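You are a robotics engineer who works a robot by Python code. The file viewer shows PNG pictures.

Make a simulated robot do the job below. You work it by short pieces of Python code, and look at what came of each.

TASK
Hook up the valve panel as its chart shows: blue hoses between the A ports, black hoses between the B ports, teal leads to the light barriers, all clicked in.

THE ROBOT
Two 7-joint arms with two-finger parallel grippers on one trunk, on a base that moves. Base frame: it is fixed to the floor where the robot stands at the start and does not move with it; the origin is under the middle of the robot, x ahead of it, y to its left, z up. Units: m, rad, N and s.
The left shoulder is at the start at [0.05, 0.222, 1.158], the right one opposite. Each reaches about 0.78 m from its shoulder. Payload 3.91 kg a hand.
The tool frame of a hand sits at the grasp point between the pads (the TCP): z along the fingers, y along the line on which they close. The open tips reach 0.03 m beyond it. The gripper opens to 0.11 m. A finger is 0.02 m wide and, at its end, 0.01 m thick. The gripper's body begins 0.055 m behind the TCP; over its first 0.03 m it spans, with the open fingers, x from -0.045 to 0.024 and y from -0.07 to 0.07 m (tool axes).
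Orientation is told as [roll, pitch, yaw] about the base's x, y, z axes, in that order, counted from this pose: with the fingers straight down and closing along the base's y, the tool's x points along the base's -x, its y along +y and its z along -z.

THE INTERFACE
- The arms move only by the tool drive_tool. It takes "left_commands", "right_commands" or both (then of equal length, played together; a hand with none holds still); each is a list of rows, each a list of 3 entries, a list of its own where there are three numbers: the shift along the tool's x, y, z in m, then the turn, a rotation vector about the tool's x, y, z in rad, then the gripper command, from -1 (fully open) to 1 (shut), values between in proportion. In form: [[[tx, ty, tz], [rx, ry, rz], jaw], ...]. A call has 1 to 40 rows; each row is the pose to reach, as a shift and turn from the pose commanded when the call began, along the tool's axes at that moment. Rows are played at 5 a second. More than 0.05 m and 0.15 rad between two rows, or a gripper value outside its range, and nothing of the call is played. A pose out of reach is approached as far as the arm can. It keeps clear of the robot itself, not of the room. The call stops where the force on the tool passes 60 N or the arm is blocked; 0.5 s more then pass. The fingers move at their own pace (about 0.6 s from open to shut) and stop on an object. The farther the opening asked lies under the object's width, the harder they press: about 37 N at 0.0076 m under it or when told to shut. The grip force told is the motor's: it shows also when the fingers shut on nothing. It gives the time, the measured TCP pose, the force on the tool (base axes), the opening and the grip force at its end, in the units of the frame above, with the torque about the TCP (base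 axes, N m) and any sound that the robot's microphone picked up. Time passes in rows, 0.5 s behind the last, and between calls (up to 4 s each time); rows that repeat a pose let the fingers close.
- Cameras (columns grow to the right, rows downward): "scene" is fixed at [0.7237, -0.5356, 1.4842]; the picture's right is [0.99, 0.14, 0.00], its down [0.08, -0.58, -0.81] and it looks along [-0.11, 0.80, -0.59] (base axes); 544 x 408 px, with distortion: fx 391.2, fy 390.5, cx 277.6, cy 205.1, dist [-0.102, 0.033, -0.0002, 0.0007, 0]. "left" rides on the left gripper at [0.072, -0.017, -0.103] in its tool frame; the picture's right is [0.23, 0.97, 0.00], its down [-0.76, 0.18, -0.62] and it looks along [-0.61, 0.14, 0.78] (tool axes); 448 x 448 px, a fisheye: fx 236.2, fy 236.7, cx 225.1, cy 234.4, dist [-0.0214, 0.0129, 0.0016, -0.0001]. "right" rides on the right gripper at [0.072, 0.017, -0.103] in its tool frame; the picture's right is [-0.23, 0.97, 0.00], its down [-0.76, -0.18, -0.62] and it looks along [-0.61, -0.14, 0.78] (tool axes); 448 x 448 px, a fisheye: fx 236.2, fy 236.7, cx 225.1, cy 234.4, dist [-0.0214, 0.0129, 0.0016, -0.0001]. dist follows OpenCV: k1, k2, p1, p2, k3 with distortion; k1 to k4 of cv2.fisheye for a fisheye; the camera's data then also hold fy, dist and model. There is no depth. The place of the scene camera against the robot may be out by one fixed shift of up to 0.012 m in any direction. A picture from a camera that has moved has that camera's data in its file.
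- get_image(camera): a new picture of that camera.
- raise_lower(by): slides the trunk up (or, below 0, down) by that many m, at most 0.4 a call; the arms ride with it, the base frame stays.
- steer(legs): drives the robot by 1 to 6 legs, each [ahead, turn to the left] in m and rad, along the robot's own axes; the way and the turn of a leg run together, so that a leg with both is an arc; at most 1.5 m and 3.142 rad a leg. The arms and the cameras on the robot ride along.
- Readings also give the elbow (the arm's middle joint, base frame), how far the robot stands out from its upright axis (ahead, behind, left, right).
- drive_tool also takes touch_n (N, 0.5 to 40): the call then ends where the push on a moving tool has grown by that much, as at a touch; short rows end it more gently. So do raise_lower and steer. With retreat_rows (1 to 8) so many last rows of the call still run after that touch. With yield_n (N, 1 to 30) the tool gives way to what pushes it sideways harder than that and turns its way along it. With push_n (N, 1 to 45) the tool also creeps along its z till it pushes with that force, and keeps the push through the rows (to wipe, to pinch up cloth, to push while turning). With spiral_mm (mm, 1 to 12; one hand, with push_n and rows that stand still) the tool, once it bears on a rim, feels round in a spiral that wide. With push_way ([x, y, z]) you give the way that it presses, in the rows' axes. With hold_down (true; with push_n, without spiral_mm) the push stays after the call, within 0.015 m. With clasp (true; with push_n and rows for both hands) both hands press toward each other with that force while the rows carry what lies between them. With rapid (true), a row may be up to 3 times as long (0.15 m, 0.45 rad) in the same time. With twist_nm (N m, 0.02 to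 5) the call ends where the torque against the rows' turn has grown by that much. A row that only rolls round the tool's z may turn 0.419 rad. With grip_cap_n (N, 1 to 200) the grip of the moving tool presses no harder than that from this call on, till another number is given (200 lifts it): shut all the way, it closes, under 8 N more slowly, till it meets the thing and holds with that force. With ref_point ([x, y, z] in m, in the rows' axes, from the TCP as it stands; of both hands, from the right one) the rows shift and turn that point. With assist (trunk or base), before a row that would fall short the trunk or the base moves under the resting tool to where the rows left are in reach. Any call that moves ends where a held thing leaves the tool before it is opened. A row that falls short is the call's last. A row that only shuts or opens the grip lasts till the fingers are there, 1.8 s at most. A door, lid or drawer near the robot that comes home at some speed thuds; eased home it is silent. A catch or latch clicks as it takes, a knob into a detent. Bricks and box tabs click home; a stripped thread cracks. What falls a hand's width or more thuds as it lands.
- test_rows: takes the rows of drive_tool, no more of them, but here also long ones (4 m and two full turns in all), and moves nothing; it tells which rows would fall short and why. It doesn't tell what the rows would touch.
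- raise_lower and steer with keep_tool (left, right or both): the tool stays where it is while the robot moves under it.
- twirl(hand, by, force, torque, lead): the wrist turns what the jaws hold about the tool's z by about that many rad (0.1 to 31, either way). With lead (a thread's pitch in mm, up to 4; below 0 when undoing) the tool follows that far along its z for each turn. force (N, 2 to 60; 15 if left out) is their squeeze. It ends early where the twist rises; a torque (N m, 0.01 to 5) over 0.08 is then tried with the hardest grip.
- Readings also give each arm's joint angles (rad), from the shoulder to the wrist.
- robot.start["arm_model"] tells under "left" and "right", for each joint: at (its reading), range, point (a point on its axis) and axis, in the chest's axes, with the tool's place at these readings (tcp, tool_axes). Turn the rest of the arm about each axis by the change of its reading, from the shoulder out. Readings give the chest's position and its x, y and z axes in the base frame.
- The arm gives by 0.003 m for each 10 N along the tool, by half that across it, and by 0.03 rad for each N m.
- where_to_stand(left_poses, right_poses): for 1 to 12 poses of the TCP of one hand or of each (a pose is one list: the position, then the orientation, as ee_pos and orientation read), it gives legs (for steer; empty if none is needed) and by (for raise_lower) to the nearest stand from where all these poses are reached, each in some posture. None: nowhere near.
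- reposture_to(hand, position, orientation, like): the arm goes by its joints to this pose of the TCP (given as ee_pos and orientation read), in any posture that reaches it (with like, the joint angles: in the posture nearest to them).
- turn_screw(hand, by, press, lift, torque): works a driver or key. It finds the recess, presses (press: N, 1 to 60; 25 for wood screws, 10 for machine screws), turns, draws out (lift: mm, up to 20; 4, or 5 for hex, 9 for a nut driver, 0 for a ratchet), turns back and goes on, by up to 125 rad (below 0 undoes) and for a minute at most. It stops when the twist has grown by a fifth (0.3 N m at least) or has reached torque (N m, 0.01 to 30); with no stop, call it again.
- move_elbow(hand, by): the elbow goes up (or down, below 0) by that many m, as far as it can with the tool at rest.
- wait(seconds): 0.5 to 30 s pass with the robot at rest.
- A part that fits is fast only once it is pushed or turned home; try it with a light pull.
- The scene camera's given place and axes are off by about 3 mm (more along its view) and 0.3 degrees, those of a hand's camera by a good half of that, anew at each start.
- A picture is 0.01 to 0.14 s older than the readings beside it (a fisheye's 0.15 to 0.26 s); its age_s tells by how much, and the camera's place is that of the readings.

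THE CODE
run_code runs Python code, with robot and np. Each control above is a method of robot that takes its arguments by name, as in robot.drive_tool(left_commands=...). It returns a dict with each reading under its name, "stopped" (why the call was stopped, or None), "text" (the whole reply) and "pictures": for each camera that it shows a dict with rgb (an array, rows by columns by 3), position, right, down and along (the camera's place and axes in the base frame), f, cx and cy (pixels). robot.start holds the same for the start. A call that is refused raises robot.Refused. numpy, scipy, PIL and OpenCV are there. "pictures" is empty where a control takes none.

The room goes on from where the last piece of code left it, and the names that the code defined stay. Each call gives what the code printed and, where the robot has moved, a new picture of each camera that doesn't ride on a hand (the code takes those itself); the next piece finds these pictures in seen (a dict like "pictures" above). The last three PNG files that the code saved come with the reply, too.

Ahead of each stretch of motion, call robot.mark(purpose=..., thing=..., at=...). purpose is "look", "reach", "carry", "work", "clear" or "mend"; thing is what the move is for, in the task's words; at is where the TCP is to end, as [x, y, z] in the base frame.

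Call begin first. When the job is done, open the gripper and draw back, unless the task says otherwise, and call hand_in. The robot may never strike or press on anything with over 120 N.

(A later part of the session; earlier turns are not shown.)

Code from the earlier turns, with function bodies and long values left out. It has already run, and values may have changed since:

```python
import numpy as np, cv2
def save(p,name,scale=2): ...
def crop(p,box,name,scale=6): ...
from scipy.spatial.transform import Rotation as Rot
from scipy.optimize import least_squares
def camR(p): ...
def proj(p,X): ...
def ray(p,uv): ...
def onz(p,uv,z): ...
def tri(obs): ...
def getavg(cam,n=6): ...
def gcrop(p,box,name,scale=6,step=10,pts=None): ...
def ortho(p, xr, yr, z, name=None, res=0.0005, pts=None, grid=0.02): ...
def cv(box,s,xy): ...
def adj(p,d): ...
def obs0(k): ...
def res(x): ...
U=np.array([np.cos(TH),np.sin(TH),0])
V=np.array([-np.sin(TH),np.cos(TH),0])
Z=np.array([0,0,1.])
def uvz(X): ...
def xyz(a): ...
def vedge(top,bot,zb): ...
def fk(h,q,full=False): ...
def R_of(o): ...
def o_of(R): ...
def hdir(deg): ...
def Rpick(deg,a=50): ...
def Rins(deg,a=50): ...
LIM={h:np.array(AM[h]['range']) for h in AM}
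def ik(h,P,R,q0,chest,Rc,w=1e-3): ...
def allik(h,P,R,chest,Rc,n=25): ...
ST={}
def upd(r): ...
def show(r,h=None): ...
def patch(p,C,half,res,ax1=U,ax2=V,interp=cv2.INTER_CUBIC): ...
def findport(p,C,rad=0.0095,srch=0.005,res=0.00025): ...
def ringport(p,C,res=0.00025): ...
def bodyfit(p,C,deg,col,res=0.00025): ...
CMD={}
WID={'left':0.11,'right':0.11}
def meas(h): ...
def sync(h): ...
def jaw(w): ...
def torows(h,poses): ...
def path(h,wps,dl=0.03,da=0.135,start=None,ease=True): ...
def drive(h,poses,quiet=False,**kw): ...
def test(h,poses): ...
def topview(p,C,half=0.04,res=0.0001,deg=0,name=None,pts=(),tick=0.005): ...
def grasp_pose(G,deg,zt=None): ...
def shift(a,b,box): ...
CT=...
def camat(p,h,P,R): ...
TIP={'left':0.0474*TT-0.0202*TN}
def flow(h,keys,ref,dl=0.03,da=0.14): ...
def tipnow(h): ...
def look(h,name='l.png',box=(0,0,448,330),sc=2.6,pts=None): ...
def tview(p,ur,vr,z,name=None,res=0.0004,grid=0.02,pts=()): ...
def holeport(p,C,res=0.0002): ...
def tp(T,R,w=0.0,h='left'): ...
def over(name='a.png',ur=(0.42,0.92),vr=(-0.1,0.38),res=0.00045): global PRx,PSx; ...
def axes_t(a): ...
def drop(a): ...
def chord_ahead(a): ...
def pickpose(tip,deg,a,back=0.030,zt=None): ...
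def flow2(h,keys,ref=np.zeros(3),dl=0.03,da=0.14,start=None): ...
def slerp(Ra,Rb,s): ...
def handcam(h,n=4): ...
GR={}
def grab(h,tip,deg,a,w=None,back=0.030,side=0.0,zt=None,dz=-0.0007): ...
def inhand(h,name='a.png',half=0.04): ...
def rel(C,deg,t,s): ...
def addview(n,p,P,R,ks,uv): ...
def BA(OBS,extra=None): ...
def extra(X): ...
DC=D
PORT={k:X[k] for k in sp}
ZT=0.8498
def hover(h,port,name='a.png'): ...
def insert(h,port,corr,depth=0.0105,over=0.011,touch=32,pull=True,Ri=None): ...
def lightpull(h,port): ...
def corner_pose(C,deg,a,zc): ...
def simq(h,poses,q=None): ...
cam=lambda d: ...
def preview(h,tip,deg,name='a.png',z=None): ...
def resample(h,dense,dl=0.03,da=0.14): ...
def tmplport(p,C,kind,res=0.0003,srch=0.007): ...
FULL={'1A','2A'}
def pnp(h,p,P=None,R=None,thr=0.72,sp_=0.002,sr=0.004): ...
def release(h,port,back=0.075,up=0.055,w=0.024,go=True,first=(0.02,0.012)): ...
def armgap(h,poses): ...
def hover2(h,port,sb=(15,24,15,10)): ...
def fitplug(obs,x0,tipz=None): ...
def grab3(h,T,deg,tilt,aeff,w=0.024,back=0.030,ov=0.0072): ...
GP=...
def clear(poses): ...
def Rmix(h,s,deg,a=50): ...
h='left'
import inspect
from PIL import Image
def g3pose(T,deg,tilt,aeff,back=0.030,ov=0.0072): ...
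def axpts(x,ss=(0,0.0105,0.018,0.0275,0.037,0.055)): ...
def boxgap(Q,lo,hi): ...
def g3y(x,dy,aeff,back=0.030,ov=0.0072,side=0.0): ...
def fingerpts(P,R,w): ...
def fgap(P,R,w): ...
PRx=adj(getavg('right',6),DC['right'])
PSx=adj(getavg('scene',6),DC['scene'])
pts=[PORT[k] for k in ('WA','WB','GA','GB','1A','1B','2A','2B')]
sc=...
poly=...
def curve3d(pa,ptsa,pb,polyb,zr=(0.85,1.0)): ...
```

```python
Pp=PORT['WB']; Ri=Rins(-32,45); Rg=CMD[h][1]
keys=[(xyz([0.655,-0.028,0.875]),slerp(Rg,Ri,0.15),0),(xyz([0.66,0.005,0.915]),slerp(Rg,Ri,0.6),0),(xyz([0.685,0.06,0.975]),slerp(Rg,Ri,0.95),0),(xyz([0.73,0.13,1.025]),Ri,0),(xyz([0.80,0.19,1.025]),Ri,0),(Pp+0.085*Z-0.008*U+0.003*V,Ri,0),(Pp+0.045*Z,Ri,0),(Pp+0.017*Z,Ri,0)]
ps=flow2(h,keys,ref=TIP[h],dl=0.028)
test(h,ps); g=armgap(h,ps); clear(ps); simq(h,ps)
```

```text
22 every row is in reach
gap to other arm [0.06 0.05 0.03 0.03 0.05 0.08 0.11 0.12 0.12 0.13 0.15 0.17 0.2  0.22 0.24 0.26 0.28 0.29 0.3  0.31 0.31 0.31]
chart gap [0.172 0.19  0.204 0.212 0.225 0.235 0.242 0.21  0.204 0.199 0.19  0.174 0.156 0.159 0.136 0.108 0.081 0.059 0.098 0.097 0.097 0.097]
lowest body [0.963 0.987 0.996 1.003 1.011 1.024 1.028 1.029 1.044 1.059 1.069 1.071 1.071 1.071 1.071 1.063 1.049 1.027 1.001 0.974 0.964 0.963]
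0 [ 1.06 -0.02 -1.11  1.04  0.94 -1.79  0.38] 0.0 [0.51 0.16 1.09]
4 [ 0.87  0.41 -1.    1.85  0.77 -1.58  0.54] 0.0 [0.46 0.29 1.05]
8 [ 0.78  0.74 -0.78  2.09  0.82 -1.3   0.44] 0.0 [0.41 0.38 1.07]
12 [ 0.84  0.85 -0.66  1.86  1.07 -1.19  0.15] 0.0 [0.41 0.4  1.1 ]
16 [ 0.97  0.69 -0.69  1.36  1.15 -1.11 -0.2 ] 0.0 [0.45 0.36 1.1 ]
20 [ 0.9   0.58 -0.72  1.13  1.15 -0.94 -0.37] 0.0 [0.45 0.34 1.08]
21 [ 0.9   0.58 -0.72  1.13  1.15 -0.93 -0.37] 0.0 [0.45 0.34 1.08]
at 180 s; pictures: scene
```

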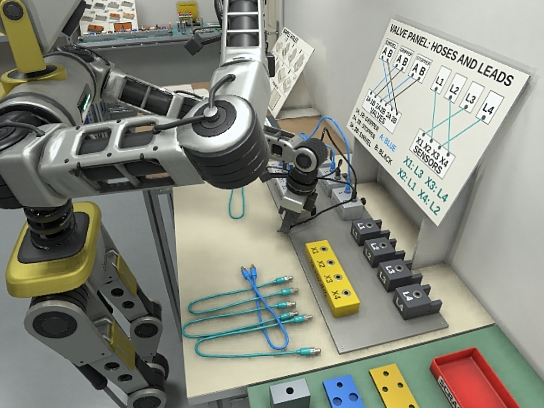

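```python
print([fgap(P,R,0.013)['valve'] for P,R,w in ps[:6]])
robot.mark(purpose='carry',thing='black hose plug to SWIVEL B',at=list(ps[-1][0]))
r=drive(h,ps[:15]); F=np.linalg.norm(r[h+'_contact_force'])
if F<3 and not r['stopped']:
    drive(h,ps[15:]); e,cc=hover2(h,'WB')
```

```text
[12.9, 19.6, 30.4, 41.9, 56.2, 71.1]
t 183.0 stopped None
left uvz [0.7823 0.2    1.0719] F [-0.2 -0.1  0. ] T [ 0.02  0.   -0.02] w 0.0122 gf 37.1 q [ 0.93  0.81 -0.69  1.62  1.17 -1.15 -0.04] elb [0.42 0.39 1.11]
  err mm [ 1.3 -0.7  0.7] rot [-0.006 -0.004 -0.008] rows 15
  >> ["left joints allow a turn about the tool's z of: [2.967, -4.014]"]
t 184.9 stopped None
left uvz [0.8528 0.2067 0.9655] F [-0.7 -0.3 -0.2] T [ 0.02  0.01 -0.07] w 0.0122 gf 37.3 q [ 0.92  0.58 -0.73  1.11  1.17 -0.92 -0.39] elb [0.46 0.34 1.08]
  err mm [2.2 0.2 2. ] rot [-0.007 -0.003 -0.008] rows 7
  >> ["left joints allow a turn about the tool's z of: [2.618, -4.538]"]
pnp [('WA', 0.82)] vs cmd mm [0.6 0.2 0.1] mrad [-0.1  0.2  0.1] res [0.03] sd [1.8 0.5 1.2]
tip-port [ 0.6 -0.1 17.2]
at 185 s; pictures: scene, l.png, a.png
```

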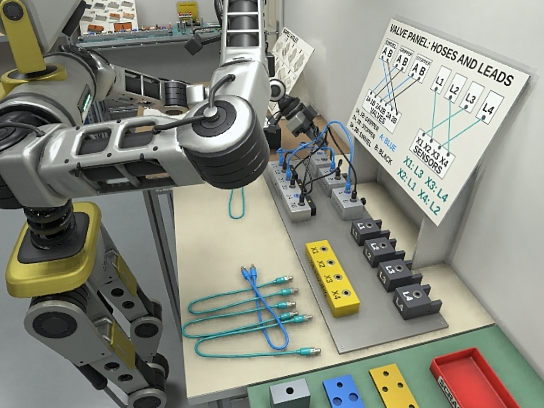

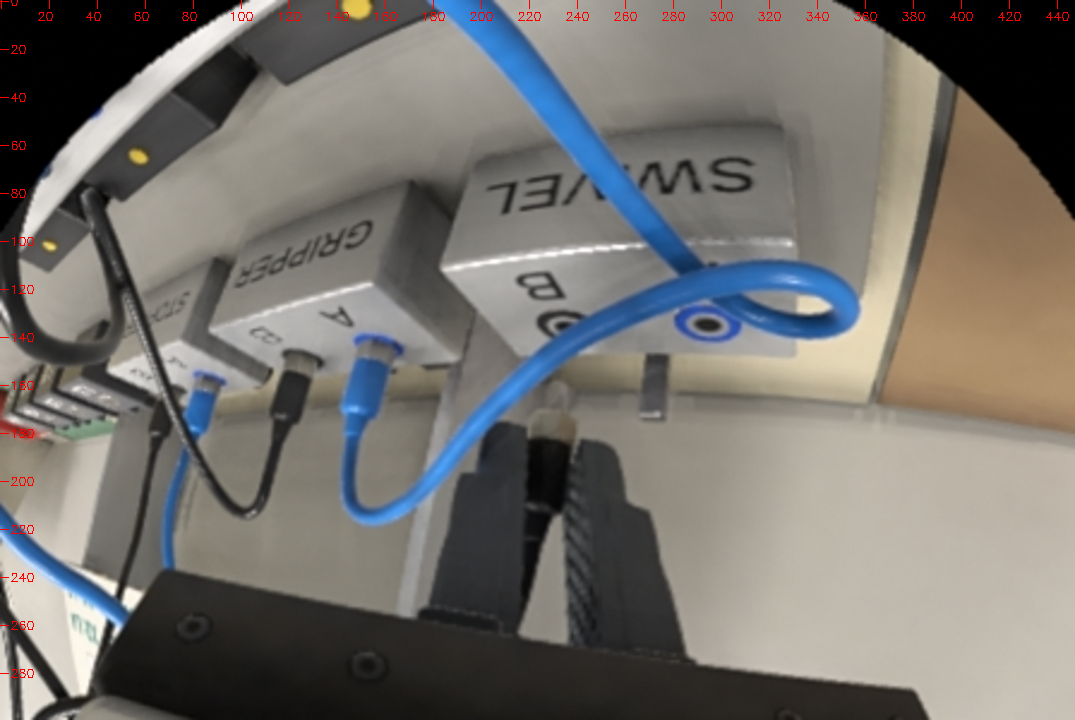

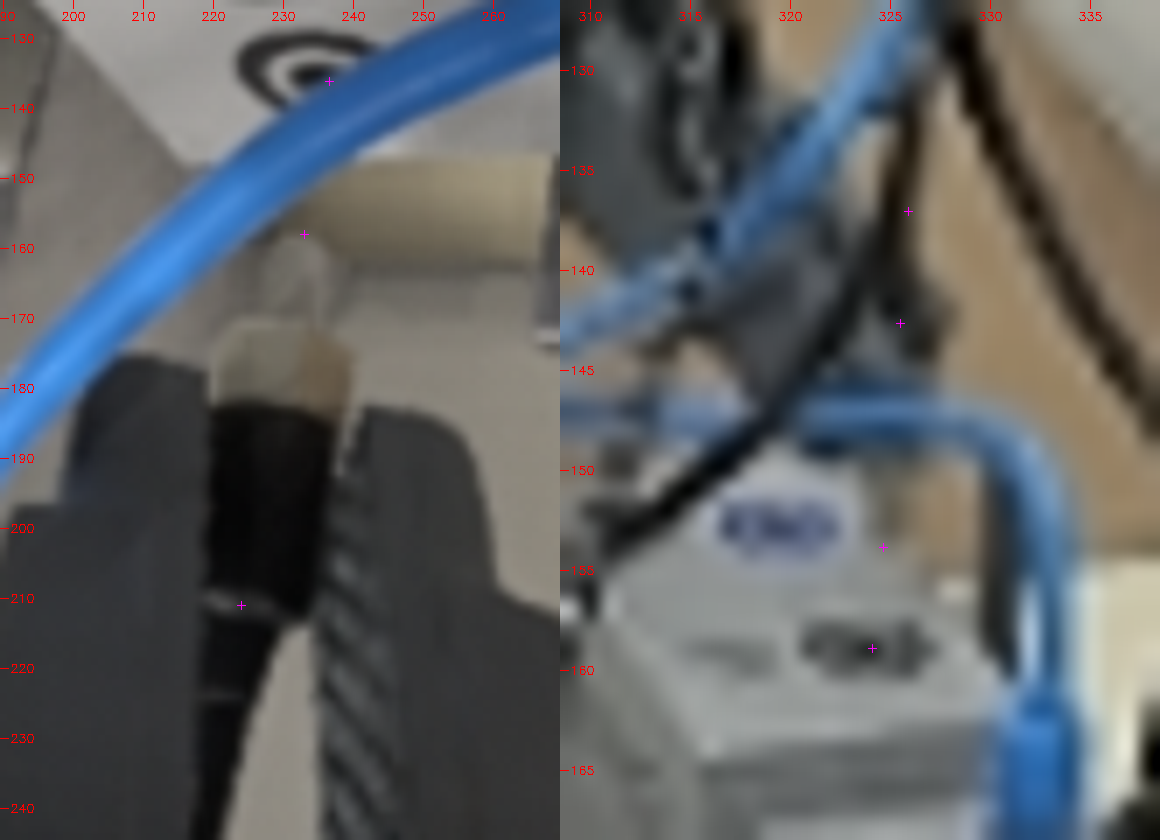

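```python
ok=insert(h,'WB',-0.0008*U-0.0003*V,touch=24,over=0.009)
print(ok)
if ok: FULL.add('WB')
cl=handcam(h,4); gcrop(cl,(0,0,448,300),'l.png',2.4,20);
over('a.png',(0.46,0.92),(-0.42,0.10),res=0.00045)
```

```text
t 187.7 stopped None
left uvz [0.8518 0.2072 0.9357] F [-4.7  1.5 10.9] T [-0.05  0.05 -0.04] w 0.0122 gf 36.8 q [ 0.87  0.55 -0.72  1.05  1.19 -0.86 -0.46] elb [0.46 0.33 1.07]
  err mm [2.1 1.  8.7] rot [-0.012 -0.013 -0.008] rows 12
  >> ["left joints allow a turn about the tool's z of: [2.618, -4.538]", 'heard: snap']
PRESS tip-port [  1.8  -0.  -10.4] snap True
t 188.6 stopped None
left uvz [0.8523 0.2071 0.9361] F [-2.7  0.3 -8.1] T [ 0.12  0.21 -0.06] w 0.0122 gf 37.0 q [ 0.89  0.55 -0.73  1.05  1.18 -0.89 -0.44] elb [0.46 0.33 1.07]
  err mm [ 1.5  0.4 -4.6] rot [-0.002  0.012 -0.011] rows 4
  >> ["left joints allow a turn about the tool's z of: [2.618, -4.538]"]
PULL F -8.1 rise mm 0.4 tip-port [  1.1   0.3 -10.6]
True
at 189 s; pictures: scene, l.png, a.png
```

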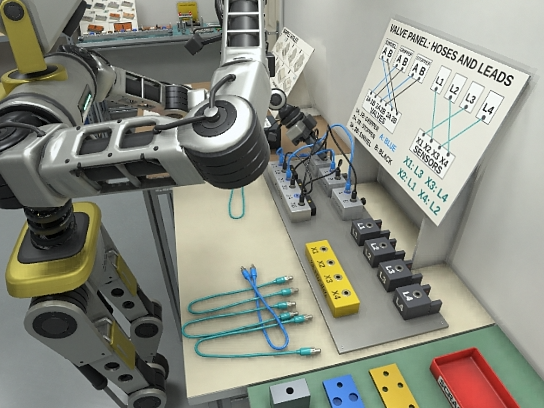

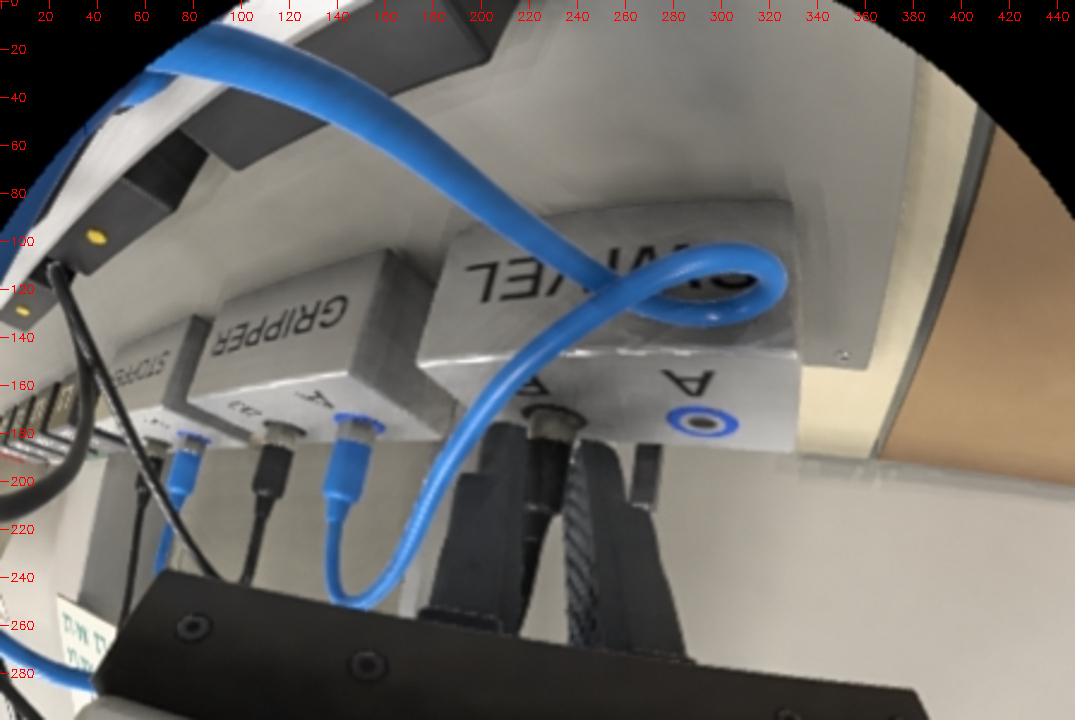

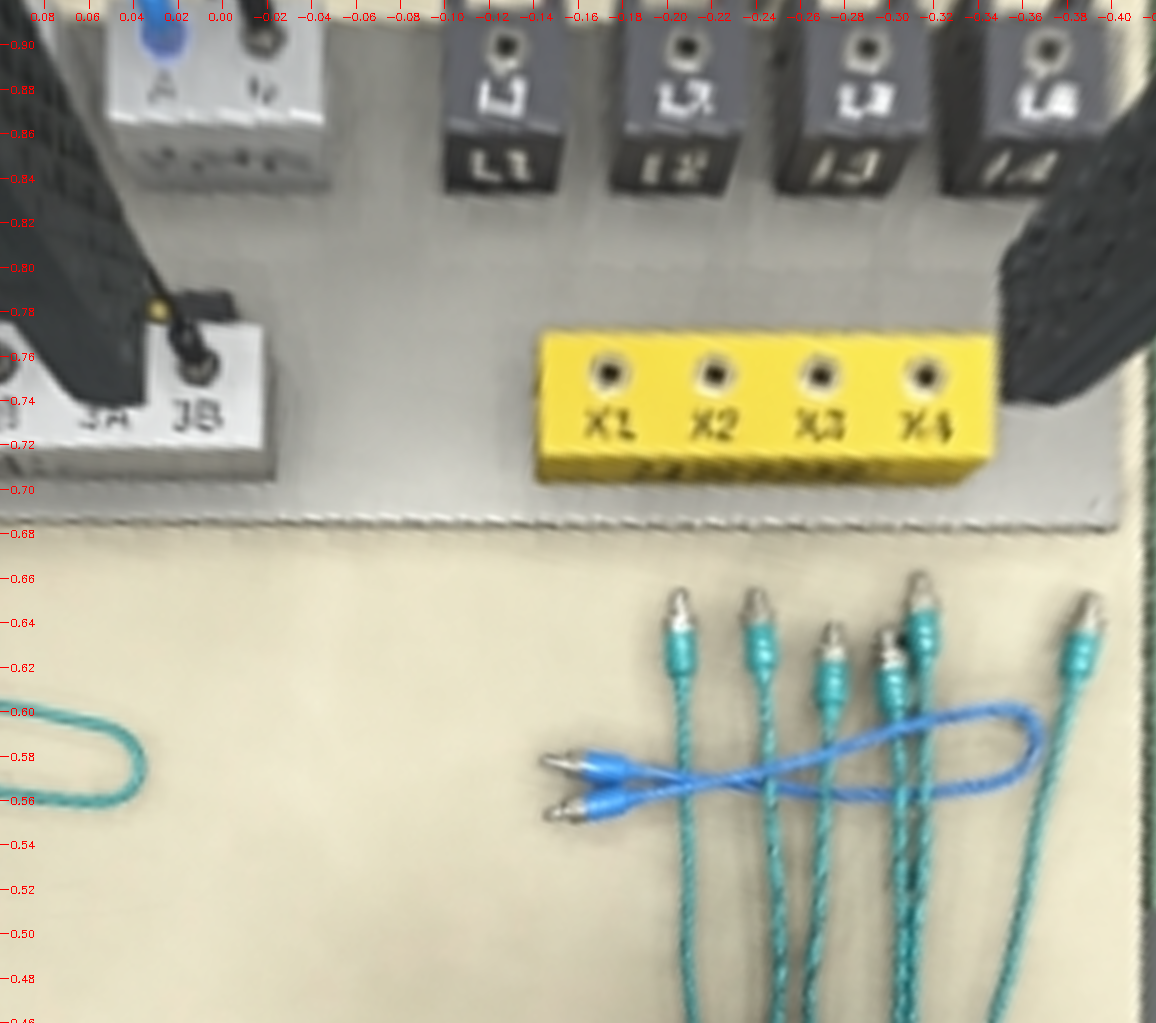

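```python
h='left'; Pn=GR[h]['Pn']; Ri=CMD[h][1]; w=0.021; d=hdir(-32)
Rpk=Rins(-62,66); Ppk=xyz([0.66,0.29,1.07])
psL=[(Pn,Ri,w),(Pn,Ri,w)]+flow2(h,[(Pn-0.017*d+0.016*Z,Ri,w),(Pn-0.07*d+0.075*Z,slerp(Ri,Rpk,0.25),0.024),(Ppk,Rpk,0.026)],dl=0.028,start=(Pn,Ri,w))
test(h,psL); armgap(h,psL); simq(h,psL)
print(LIM['right'].round(2))
ch=np.array(ST['chest position']); Rc=np.array(ST['chest axes']).T
seeds=[[0.6,0.95,-1.1,2.36,0.05,-1.38,-1.83],[0.8,0.8,-0.8,2.0,0.8,-1.3,0.4],[0.8,0.5,-1.2,1.8,0.0,-1.4,-1.0],[0.8,0.5,-1.2,1.8,0.0,-1.4,1.0]]
tg={'B3a':pickpose(xyz([0.553,-0.146,0]),100,45),'3A':(PORT['3A']-Rins(15,45)@np.array([0.0163,0,0.046]),Rins(15,45)),'T4b':pickpose(xyz([0.655,-0.39,0]),-8,45),'T2a':pickpose(xyz([0.657,-0.205,0]),0,45),
 'X4':(PORT['X4']-Rins(5,45)@np.array([0.0163,0,0.046]),Rins(5,45)),'L4':(PORT['L4']-Rins(0,45)@np.array([0.0163,0,0.046]),Rins(0,45)),'T1':pickpose(xyz([0.611,0.26,0]),80,45)}
for k,(P,R) in tg.items():
    for s in seeds:
        q,e=ik('right',P,R,np.array(s),ch,Rc); print(k,q.round(2),round(e,4),uvz(ch+Rc@fk('right',q,True)[2][3]).round(2))
```

```text
13 every row is in reach
gap to other arm [0.31 0.31 0.32 0.31 0.31 0.3  0.3  0.3  0.3  0.3  0.31 0.31 0.31]
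0 [ 0.87  0.56 -0.73  1.08  1.16 -0.88 -0.41] 0.0 [0.45 0.33 1.07]
4 [ 0.88  0.75 -0.7   1.34  1.25 -1.09 -0.39] 0.0 [0.43 0.38 1.09]
8 [ 0.92  0.97 -0.66  1.57  1.46 -1.43 -0.54] 0.0 [0.4  0.43 1.13]
12 [ 0.91  1.12 -0.64  1.7   1.58 -1.58 -0.63] 0.0 [0.37 0.45 1.15]
[[-1.15  2.97]
 [-0.4   2.57]
 [-2.57  2.57]
 [ 0.03  2.51]
 [-2.86  2.86]
 [-2.01  2.01]
 [-3.    3.  ]]
B3a [ 1.55  0.9  -2.32  1.76 -0.56  0.57 -1.78] 0.0001 [ 0.45 -0.48  1.21]
B3a [ 0.33  0.81 -0.63  1.77  1.59 -1.28  1.85] 0.0 [ 0.33 -0.47  1.03]
B3a [ 1.32  0.99 -1.99  1.76 -0.86  0.68 -1.56] 0.0 [ 0.42 -0.5   1.17]
B3a [ 0.15  0.47 -0.2   1.77  1.29 -1.66  1.8 ] 0.0 [ 0.31 -0.39  0.97]
3A [ 0.48 -0.18 -0.71  1.51 -0.19 -1.29  0.51] 0.0 [ 0.39 -0.19  0.98]
3A [ 0.84  0.08 -1.19  1.51  0.16 -1.29  0.98] 0.0 [ 0.47 -0.26  1.03]
3A [ 0.55 -0.11 -0.81  1.51 -0.11 -1.3   0.61] 0.0 [ 0.41 -0.21  0.98]
3A [ 0.99  0.12 -1.38  1.51  0.28 -1.26  1.15] 0.0 [ 0.5  -0.27  1.07]
T4b [ 0.43  1.32 -1.14  2.08  0.09 -0.84 -1.64] 0.0 [ 0.3  -0.54  1.15]
T4b [ 0.67  1.34 -1.4   2.08  0.07 -0.84 -1.56] 0.0 [ 0.31 -0.54  1.16]
T4b [ 0.69  1.34 -1.43  2.08  0.07 -0.84 -1.55] 0.0 [ 0.31 -0.54  1.16]
T4b [ 0.99  1.34 -1.76  2.08  0.04 -0.83 -1.45] 0.0 [ 0.32 -0.54  1.18]
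T2a [ 0.5   0.83 -1.2   2.13 -0.   -1.26 -1.81] 0.0 [ 0.36 -0.47  1.04]
T2a [ 1.05  0.85 -1.83  2.13  0.07 -1.25 -1.42] 0.0 [ 0.43 -0.47  1.12]
T2a [ 0.8   0.87 -1.55  2.13  0.04 -1.26 -1.59] 0.0 [ 0.4  -0.47  1.08]
T2a [ 1.28  0.79 -2.1   2.13  0.1  -1.24 -1.23] 0.0 [ 0.46 -0.46  1.15]
X4 [ 0.18  0.17  0.06  1.9   0.24 -1.31 -0.08] 0.0001 [ 0.32 -0.31  0.94]
X4 [ 0.45  0.9  -0.69  1.9   0.48 -1.01  0.73] 0.0 [ 0.35 -0.48  1.06]
X4 [ 0.19  0.42 -0.13  1.9   0.34 -1.23  0.18] 0.0 [ 0.32 -0.38  0.96]
X4 [ 0.62  0.99 -0.93  1.9   0.49 -0.95  0.87] 0.0 [ 0.36 -0.5   1.09]
L4 [ 0.62  0.29 -0.09  1.28  0.3  -1.1   0.  ] 0.0 [ 0.43 -0.34  1.  ]
L4 [ 0.81  0.67 -0.76  1.28  0.62 -0.91  0.46] 0.0 [ 0.43 -0.43  1.07]
L4 [ 0.66  0.46 -0.35  1.28  0.44 -1.03  0.2 ] 0.0 [ 0.43 -0.38  1.02]
L4 [ 0.89  0.72 -0.93  1.28  0.68 -0.85  0.55] 0.0 [ 0.44 -0.44  1.09]
T1 [ 1.4  -0.3  -2.19  1.1   1.57 -0.21 -3.  ] 0.0109 [ 0.52 -0.15  1.17]
T1 [ 0.64 -0.28 -1.01  1.08  0.73 -0.93  2.68] 0.0002 [ 0.42 -0.16  1.01]
T1 [ 1.4  -0.3  -2.19  1.1   1.57 -0.21 -3.  ] 0.0109 [ 0.52 -0.15  1.17]
T1 [ 0.6  -0.31 -0.94  1.08  0.67 -0.96  2.63] 0.0001 [ 0.41 -0.15  1.  ]
at 189 s; pictures: scene
```

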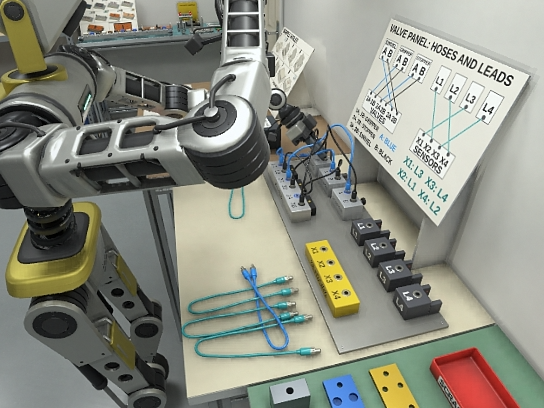

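```python
robot.mark(purpose='clear',thing='plug in SWIVEL B',at=list(Ppk))
drive('left',psL)
ch=np.array(ST['chest position']); Rc=np.array(ST['chest axes']).T
Pg,Rg=pickpose(xyz([0.553,-0.146,0]),100,45); Ph=Pg+0.085*Z-0.03*hdir(100)
qb,e=ik('right',Ph,Rg,np.array([0.5,0.9,-0.75,1.8,1.6,-1.2,1.85]),ch,Rc); print(qb.round(2),e)
q0=np.array(ST['right_joint angles'])
for s in np.linspace(0,1,11):
    q=q0+(qb-q0)*s; p,R,pp,_=fk('right',q,True); P=ch+Rc@p; R=Rc@R; Q=uvz(P+GP@R.T)
    print(round(s,1),uvz(P).round(3),'zaxis',uvz(R[:,2]).round(2),'low',Q[:,2].min().round(3),'umax',Q[:,0].max().round(3),'elb',uvz(ch+Rc@pp[3]).round(2))
cl=handcam('left',4); Image.fromarray(cl['rgb']).resize((896,896),Image.BICUBIC).save('l.png')
```

```text
t 191.6 stopped None
left uvz [0.6621 0.2911 1.0706] F [-0.6  0.8 -0.2] T [0.01 0.01 0.01] w 0.0251 gf 0.1 q [ 0.92  1.12 -0.65  1.69  1.59 -1.57 -0.64] elb [0.36 0.45 1.15]
  err mm [2.1 1.1 0.6] rot [-0.003 -0.007 -0.003] rows 13
  >> ["left joints allow a turn about the tool's z of: [2.269, -3.665]"]
[ 0.51  1.01 -0.67  1.89  1.81 -1.31  1.94] 2.657102029090391e-07
0.0 [ 0.592 -0.116  1.21 ] zaxis [-0.  0. -1.] low 1.18 umax 0.638 elb [ 0.52 -0.37  1.28]
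0.1 [ 0.552 -0.063  1.208] zaxis [-0.31  0.41 -0.86] low 1.172 umax 0.663 elb [ 0.52 -0.38  1.24]
0.2 [ 0.53  -0.028  1.25 ] zaxis [-0.5   0.73 -0.47] low 1.224 umax 0.682 elb [ 0.51 -0.4   1.21]
0.3 [ 0.55  -0.022  1.307] zaxis [-0.45  0.89  0.  ] low 1.254 umax 0.69 elb [ 0.5  -0.41  1.18]
0.4 [ 0.61  -0.044  1.345] zaxis [-0.16  0.91  0.38] low 1.218 umax 0.733 elb [ 0.48 -0.43  1.16]
0.5 [ 0.69  -0.085  1.335] zaxis [0.26 0.82 0.51] low 1.182 umax 0.765 elb [ 0.46 -0.44  1.14]
0.6 [ 0.755 -0.131  1.271] zaxis [0.62 0.71 0.34] low 1.129 umax 0.793 elb [ 0.44 -0.46  1.12]
0.7 [ 0.778 -0.169  1.171] zaxis [ 0.78  0.63 -0.02] low 1.072 umax 0.817 elb [ 0.42 -0.47  1.1 ]
0.8 [ 0.747 -0.194  1.067] zaxis [ 0.67  0.61 -0.42] low 1.027 umax 0.776 elb [ 0.39 -0.48  1.09]
0.9 [ 0.668 -0.207  0.991] zaxis [ 0.33  0.65 -0.68] low 0.953 umax 0.712 elb [ 0.37 -0.49  1.09]
1.0 [ 0.566 -0.219  0.963] zaxis [-0.12  0.7  -0.71] low 0.935 umax 0.647 elb [ 0.34 -0.5   1.09]
at 192 s; pictures: scene, l.png
```

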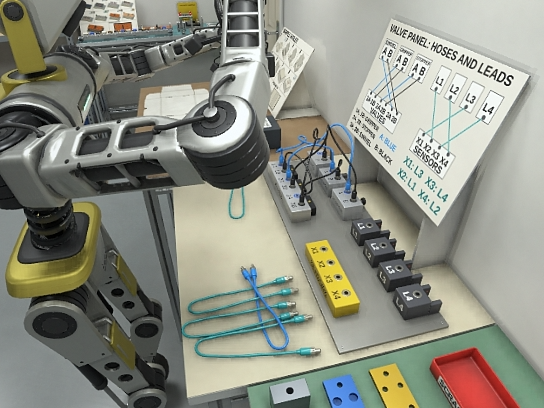

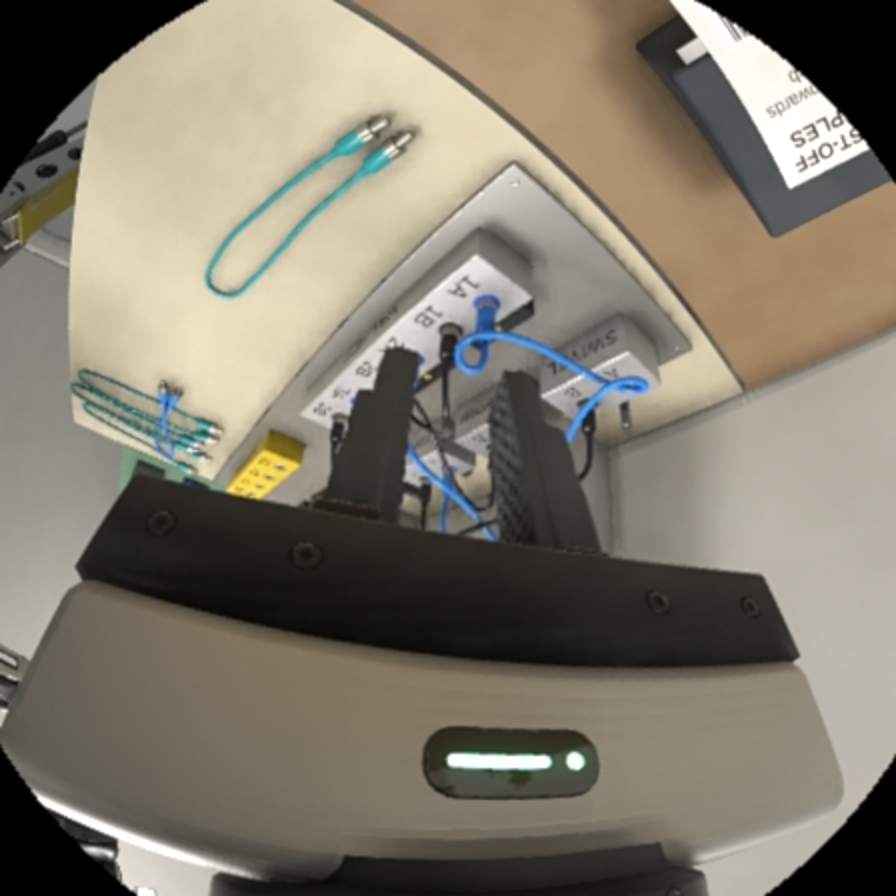

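```python
h='right'
robot.mark(purpose='reach',thing='plug of the last blue hose',at=list(Ph))
try:
    r=upd(robot.reposture_to(hand='right',position=list(Ph),orientation=list(o_of(Rg)),like=list(qb))); show(r,h); print(r['text'][:1500])
    sync(h); print(uvz(CMD[h][0]-Ph)*1000, Rot.from_matrix(CMD[h][1]@Rg.T).as_rotvec(), WID)
except robot.Refused as e: print('refused',e)
```

```text
t 196.6 stopped None
right uvz [ 0.5664 -0.2187  0.964 ] F [ 0.1 -0.7  0.8] T [0.   0.   0.03] w 0.11 gf 0.2 q [ 0.51  1.01 -0.67  1.89  1.8  -1.31  1.95] elb [ 0.35 -0.51  1.08]
clock: 196.6
left_ee_pos: [0.5048, 0.5194, 1.0685]
left_orientation: [0.005, -0.425, -0.703]
left_contact_force: [-0.6, 0.8, -0.3]
left_wrist_torque: [0.0, 0.03, -0.01]
left_width: 0.0251
left_finger_force: 0.0
left_joint angles: [0.935, 1.127, -0.677, 1.686, 1.599, -1.557, -0.648]
left_elbow: [0.1705, 0.5528, 1.1549]
right_ee_pos: [0.6071, 0.0094, 0.964]
right_orientation: [-0.002, 0.784, -1.019]
right_contact_force: [0.4, -0.6, 0.8]
right_wrist_torque: [0.0, 0.0, 0.03]
right_width: 0.11
right_finger_force: 0.2
right_joint angles: [0.508, 1.011, -0.667, 1.887, 1.805, -1.314, 1.951]
right_elbow: [0.5092, -0.3393, 1.0832]
trunk travel left (down, up): [-0.468, 0.014]
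robot x, y, heading: [0.1946, 0.0397, 0.392]
stands out: [0.517, 0.293, 0.554, 0.541]
chest position: [0.196, 0.0395, 1.2262]
chest axes: [[0.9252, 0.3794, -0.0001], [-0.3794, 0.9252, 0.0], [0.0, 0.0, 1.0]]
[0.54   0.3076 0.9157] [-0.0019  0.0005 -0.0053] {'left': 0.026, 'right': 0.11}
at 197 s; pictures: scene
```

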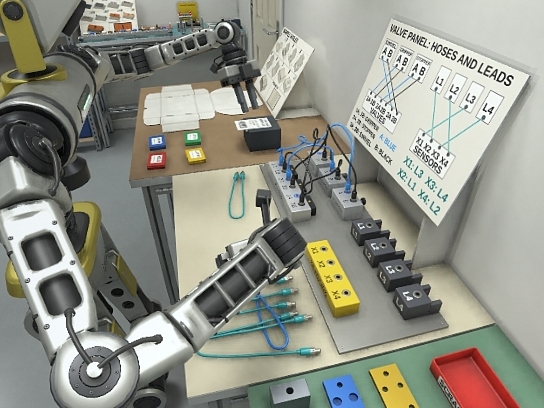

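```python
CMD[h]=(Ph.copy(),Rg.copy())
cr=handcam(h,6); Image.fromarray(cr['rgb']).resize((1120,1120),Image.BICUBIC).save('r.png')
tview(cr,(0.50,0.68),(-0.30,-0.10),0.8565,'a.png',res=0.0002,grid=0.01)
for k in ('3A','X1','X2'):
    X_,s=tmplport(cr,PORT[k],k[0]); print(k,round(s,2),(uvz(X_-PORT[k])*1000).round(1),proj(cr,PORT[k]).round(1))
```

```text
3A 0.86 [-4.5  0.4  0. ] [[363.3  40.1]]
X1 0.92 [-4.8  0.5  0. ] [[407.6 185. ]]
X2 0.94 [-4.8  0.6  0. ] [[412.4 229.1]]
at 197 s; pictures: r.png, a.png
```

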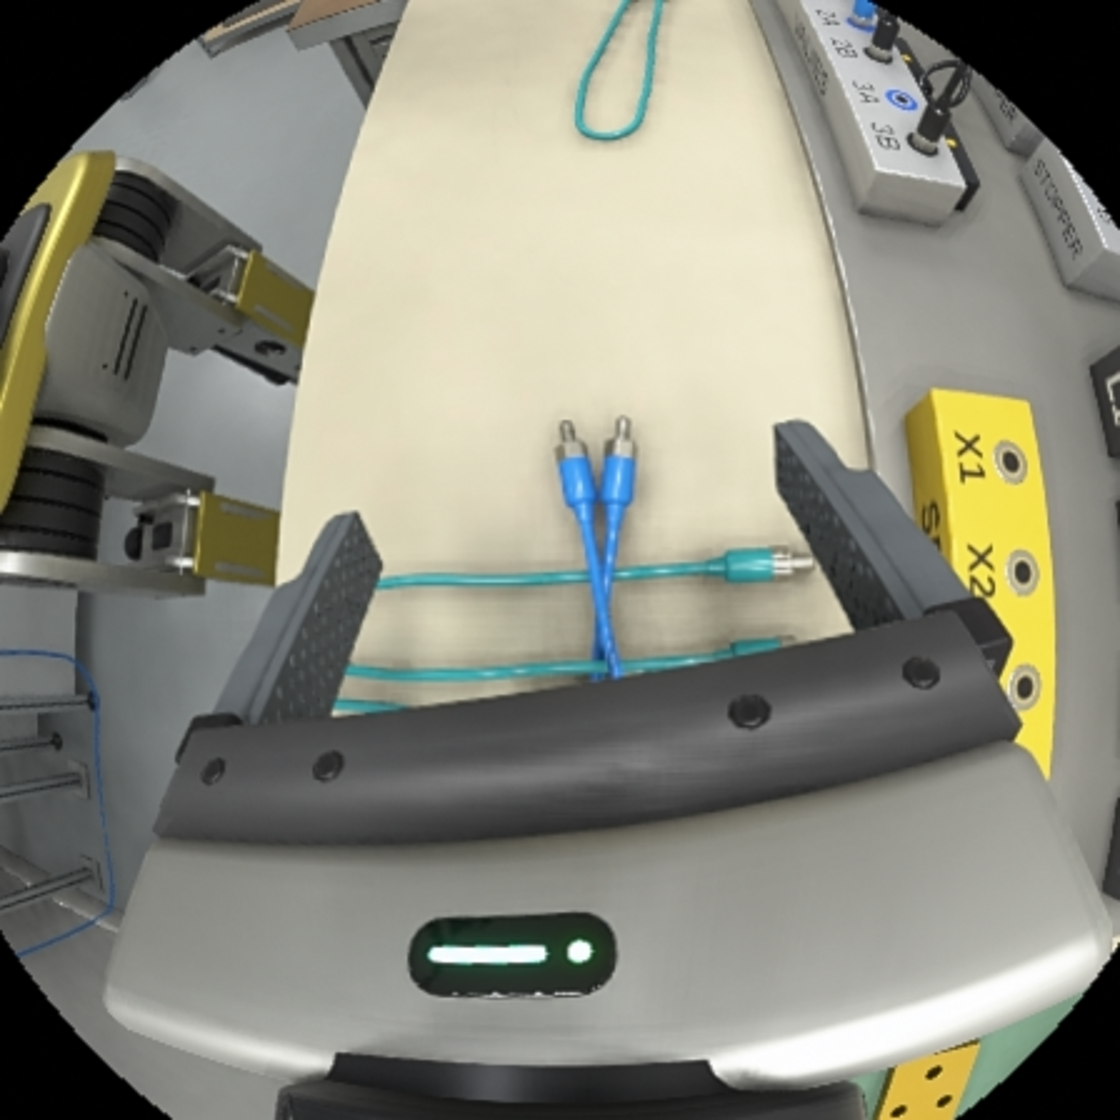

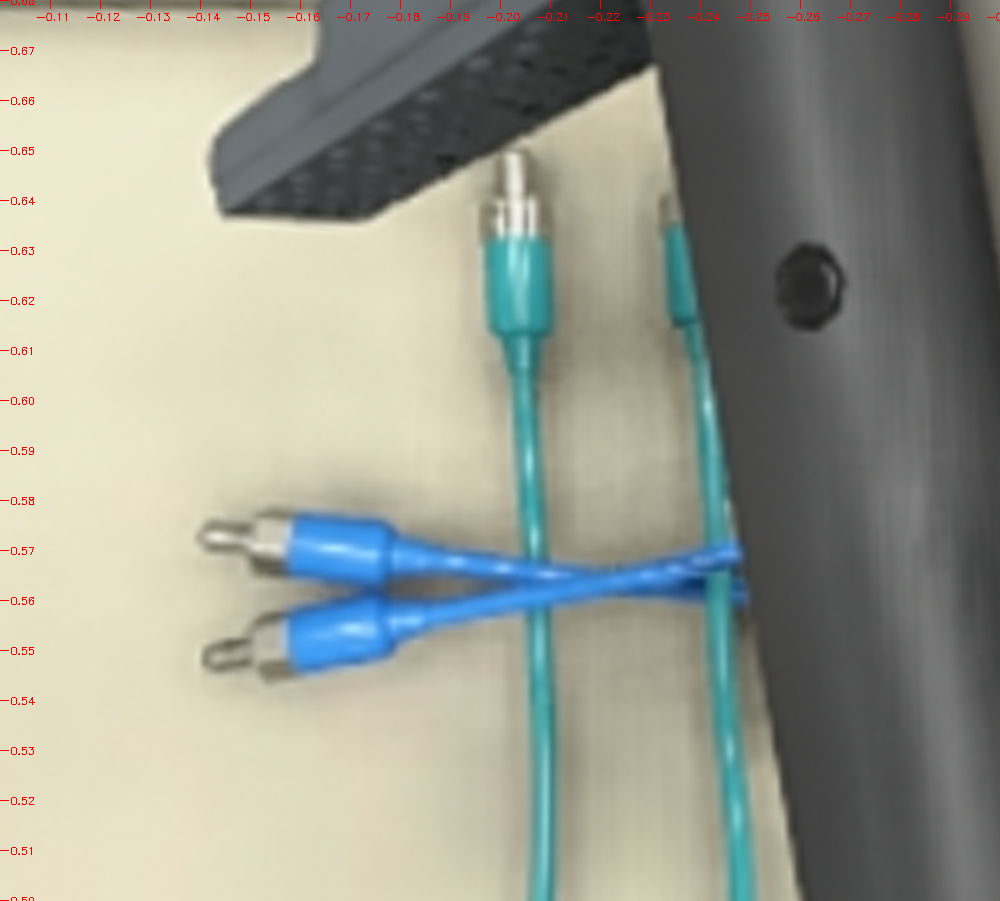

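```python
pl=getavg('left',10); pr=getavg('right',10)
def strip(p,pts,r=12,s=10):
    return np.hstack([gcrop(p,(x-r,y-r,x+r,y+r),None,s,5) for x,y in pts])
a_=strip(pl,[(80,260),(152,277),(329,301),(375,303),(204,180),(258,188)]); b_=strip(pr,[(85,308),(131,306),(299,284),(368,269),(140,210),(316,174)])
Image.fromarray(np.vstack([a_,b_])).save('a.png')
```

```text
at 197 s; pictures: a.png
```

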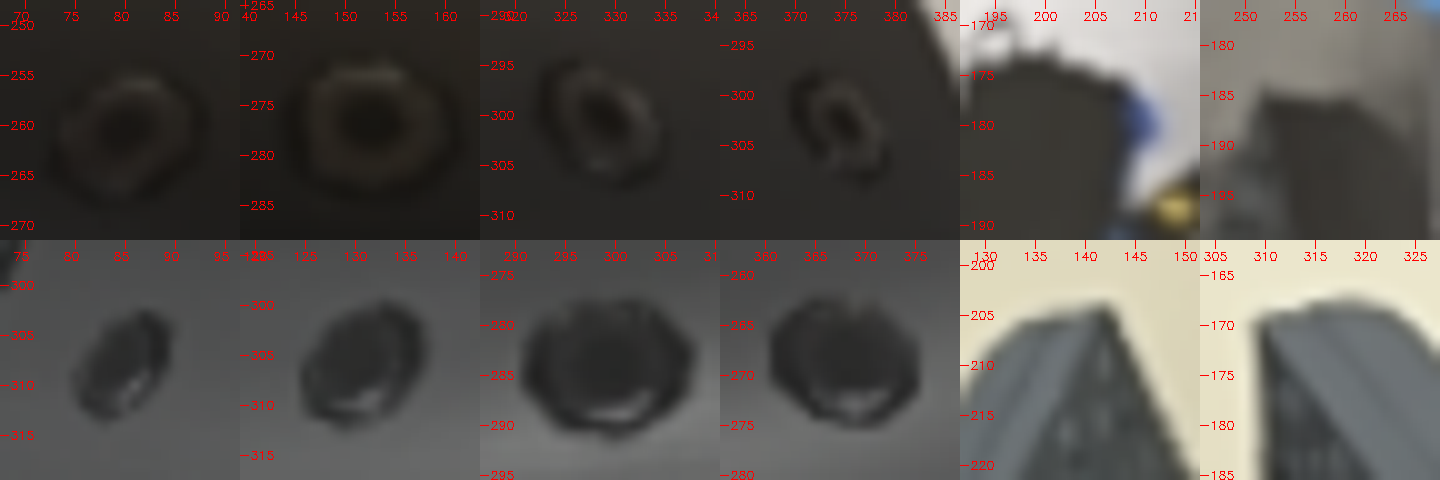

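```python
def rawcam(p,h,P,R,d): return adj(camat(p,h,P,R),d)
I3=np.eye(3); O3=np.zeros(3)
sl_=np.array([(80.3,260.7),(152.3,277.2),(328.7,300.7),(374.5,303.1)]); sr_=np.array([(85.0,308.1),(130.3,306.0),(299.2,284.2),(368.0,268.8)])
fl_=np.array([(208.5,176.3),(251.6,184.9)]); fr_=np.array([(142,204),(309.6,170)])
def portobs(c,keys,thr=0.75,srch=0.009):
    o=[]
    for k in keys:
        X_,s=tmplport(c,PORT[k],k[0],srch=srch)
        if s>thr: o.append((k,proj(c,X_)[0],s))
    return o
def posefrom(c,h,d):
    # hand pose behind an adjusted camera dict
    C=(camR(c).T@Rot.from_rotvec(d[3:]).as_matrix().T).T; pos=np.array(c['position'])-C.T@d[:3]
    R=(CT[h][1].T@C).T; return pos-R@CT[h][0],R
VIEWS=[(cr,cr['P'],cr['R'],portobs(cr,['3A','X1','X2','X3'])),(PRx,*posefrom(PRx,'right',DC['right']),portobs(PRx,['X1','X2','X3','X4','L1','L2','L3','L4','WA'],0.7))]
for v in VIEWS: print([(k,round(s,2)) for k,_,s in v[3]])
DC0={k:v.copy() for k,v in DC.items()}
def calres(x):
    dr=x[:6]; dl=DC0['left']+x[6:12]; sx,y1,y2,sz=x[12:16]; fx,fz,fy=x[16:19]
    S=np.array([[sx,y,sz] for y in(-y2,-y1,y1,y2)]); cl_=rawcam(pl,'left',O3,I3,dl); cr_=rawcam(pr,'right',O3,I3,dr)
    r=list(((proj(cl_,S)-sl_)/0.3).ravel())+list(((proj(cr_,S)-sr_)/0.3).ravel())
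    for c,w,f in ((cl_,0.0251,fl_),(cr_,0.11,fr_)):
        r+=list(((proj(c,np.array([[fx,s*(w/2+fy),fz] for s in(-1,1)]))-f)/0.6).ravel())
    r+=list(dr[:3]/0.002)+list(dr[3:]/0.004)+list(x[6:9]/0.0005)+list(x[9:12]/0.0015)+[(fx-0.0095)/0.001,(fz-0.03)/0.001,fy/0.001]
    for i,(c,P,R,ob) in enumerate(VIEWS):
        e=x[19+6*i:25+6*i]; q=rawcam(c,'right',P+e[:3],Rot.from_rotvec(e[3:]).as_matrix()@R,dr)
        for k,uv,s in ob: r+=list((proj(q,PORT[k])[0]-uv)/0.3)
        r+=list(e[:3]/0.0012)+list(e[3:]/0.004)
    return np.array(r)
x0=np.r_[np.zeros(12),0.024,0.025,0.045,-0.05,0.0095,0.03,0,np.zeros(6*len(VIEWS))]
s=least_squares(calres,x0,x_scale=0.001,loss='soft_l1'); x=s.x; sd=np.sqrt(np.diag(np.linalg.inv(s.jac.T@s.jac)))
print('right',(x[:6]*1000).round(1),(sd[:6]*1000).round(1),'old',(DC0['right']*1000).round(1)); print('left d',(x[6:12]*1000).round(1)); print((x[12:19]*1000).round(1))
for i in range(len(VIEWS)): print('view',(uvz(x[19+6*i:22+6*i])*1000).round(1),(uvz(x[22+6*i:25+6*i])*1000).round(1))
print(s.fun.round(1))
```

```text
[('3A', 0.86), ('X1', 0.92), ('X2', 0.94), ('X3', 0.86)]
[('X1', 0.95), ('X2', 0.96), ('X3', 0.96), ('X4', 0.96), ('L1', 0.75), ('L2', 0.73), ('L3', 0.76), ('L4', 0.78)]
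right [-1.1 -2.  -1.  -0.2  1.7  0.4] [0.4 0.5 0.5 2.3 2.5 1.3] old [-1.  -2.8 -1.4  1.1 -1.  -0.3]
left d [ 0.1 -0.1  0.   0.3 -0.1 -0.6]
[ 23.6  25.2  45.8 -64.9   9.5  29.5   1.2]
view [3.1 0.5 0.8] [-1.1 -3.  -1. ]
view [-0.4  0.3 -0.2] [0.8 0.6 1.1]
[-0.5  0.8  0.3 -0.3  0.1 -0.3 -0.3 -0.1 -1.3 -0.2  0.5  0.2  0.6  0.1 -0.8 -0.1  0.2 -0.6  0.4  0.5  0.7  0.5 -0.4 -0.3 -0.5 -1.  -0.5 -0.1  0.4  0.1  0.1
 -0.2  0.1  0.2 -0.1 -0.4 -0.  -0.5  1.2 -0.   0.3  0.4 -0.1  0.5 -0.7 -0.5  0.4  2.2  1.4  0.7  0.  -0.8 -0.3 -0.3 -0.3  0.  -0.4  0.2 -0.1  0.1  0.1 -0.1
  0.  -0.   0.1  0.   0.3  0.1  0.1 -0.4  0.1 -0.2  0.1  0.2  0.3]
at 197 s; pictures: none, as the robot has not moved
```

```python
DC['right']=x[:6].copy()
cr=handcam(h,6); print(uvz(cr['P']-CMD[h][0])*1000)
topview(cr,xyz([0.562,-0.165,0.8565]),0.04,0.0001,deg=90,name='a.png');
```

```text
[0.6916 0.3321 1.1684]
at 197 s; pictures: a.png
```

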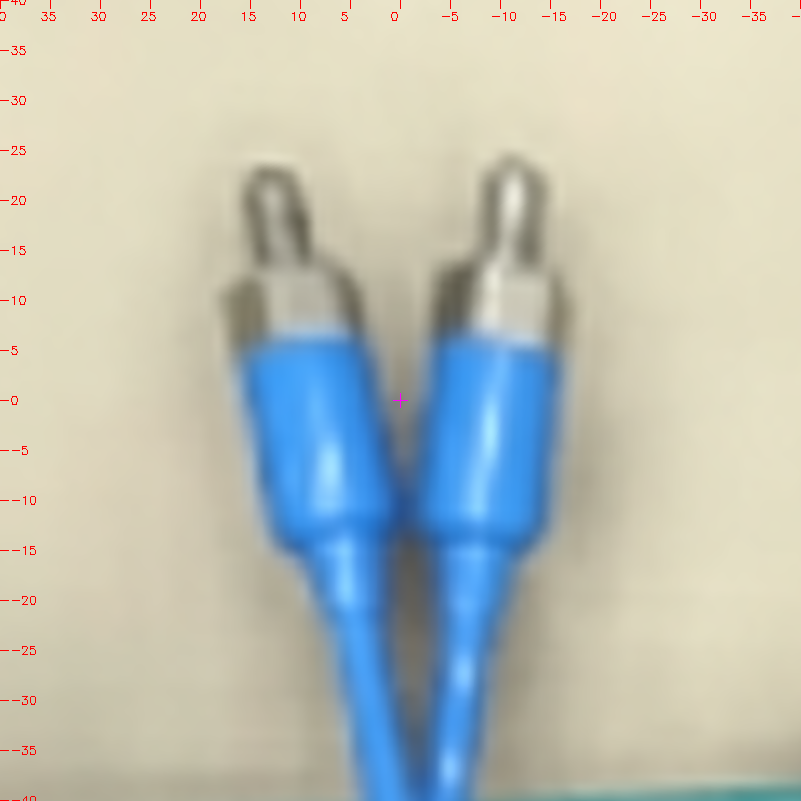

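```python
TA=rel(xyz([0.562,-0.165,0.8565]),90,23.5,13)-(cr['P']-CMD[h][0])*[1,1,0]*0; dA=100.4
P1,R1=corner_pose(rel(TA,dA,-5,0),dA,24,ZT+0.022)
ps=flow2(h,[(P1+0.025*Z-0.012*hdir(dA),slerp(CMD[h][1],R1,0.7),0.03),(P1,R1,0.013)],dl=0.02)
test(h,ps); simq(h,ps)
robot.mark(purpose='reach',thing='plug of the last blue hose',at=list(P1))
drive(h,ps+[ps[-1]]); c=preview(h,TA,dA); gcrop(c,(0,0,448,300),'r.png',2.4,20);
```

```text
7 every row is in reach
0 [ 0.53  0.98 -0.71  1.93  1.71 -1.31  2.04] 0.0 [ 0.35 -0.5   1.08]
4 [ 0.62  0.79 -0.93  2.    1.28 -1.39  2.34] 0.0 [ 0.39 -0.46  1.05]
6 [ 0.63  0.77 -0.95  1.99  1.24 -1.4   2.36] 0.0 [ 0.39 -0.45  1.05]
t 198.3 stopped None
right uvz [ 0.5501 -0.1489  0.9034] F [-0.2 -0.5  0.6] T [0.01 0.03 0.  ] w 0.0139 gf 0.0 q [ 0.63  0.77 -0.95  1.99  1.24 -1.4   2.36] elb [ 0.39 -0.45  1.05]
  err mm [-0.4  0.5  0.1] rot [ 0.004 -0.002 -0.001] rows 8
  >> ["right joints allow a turn about the tool's z of: [0.698, -5.411]"]
hand-cmd [ 0.5 -0.2  0. ]
at 198 s; pictures: scene, a.png, r.png
```

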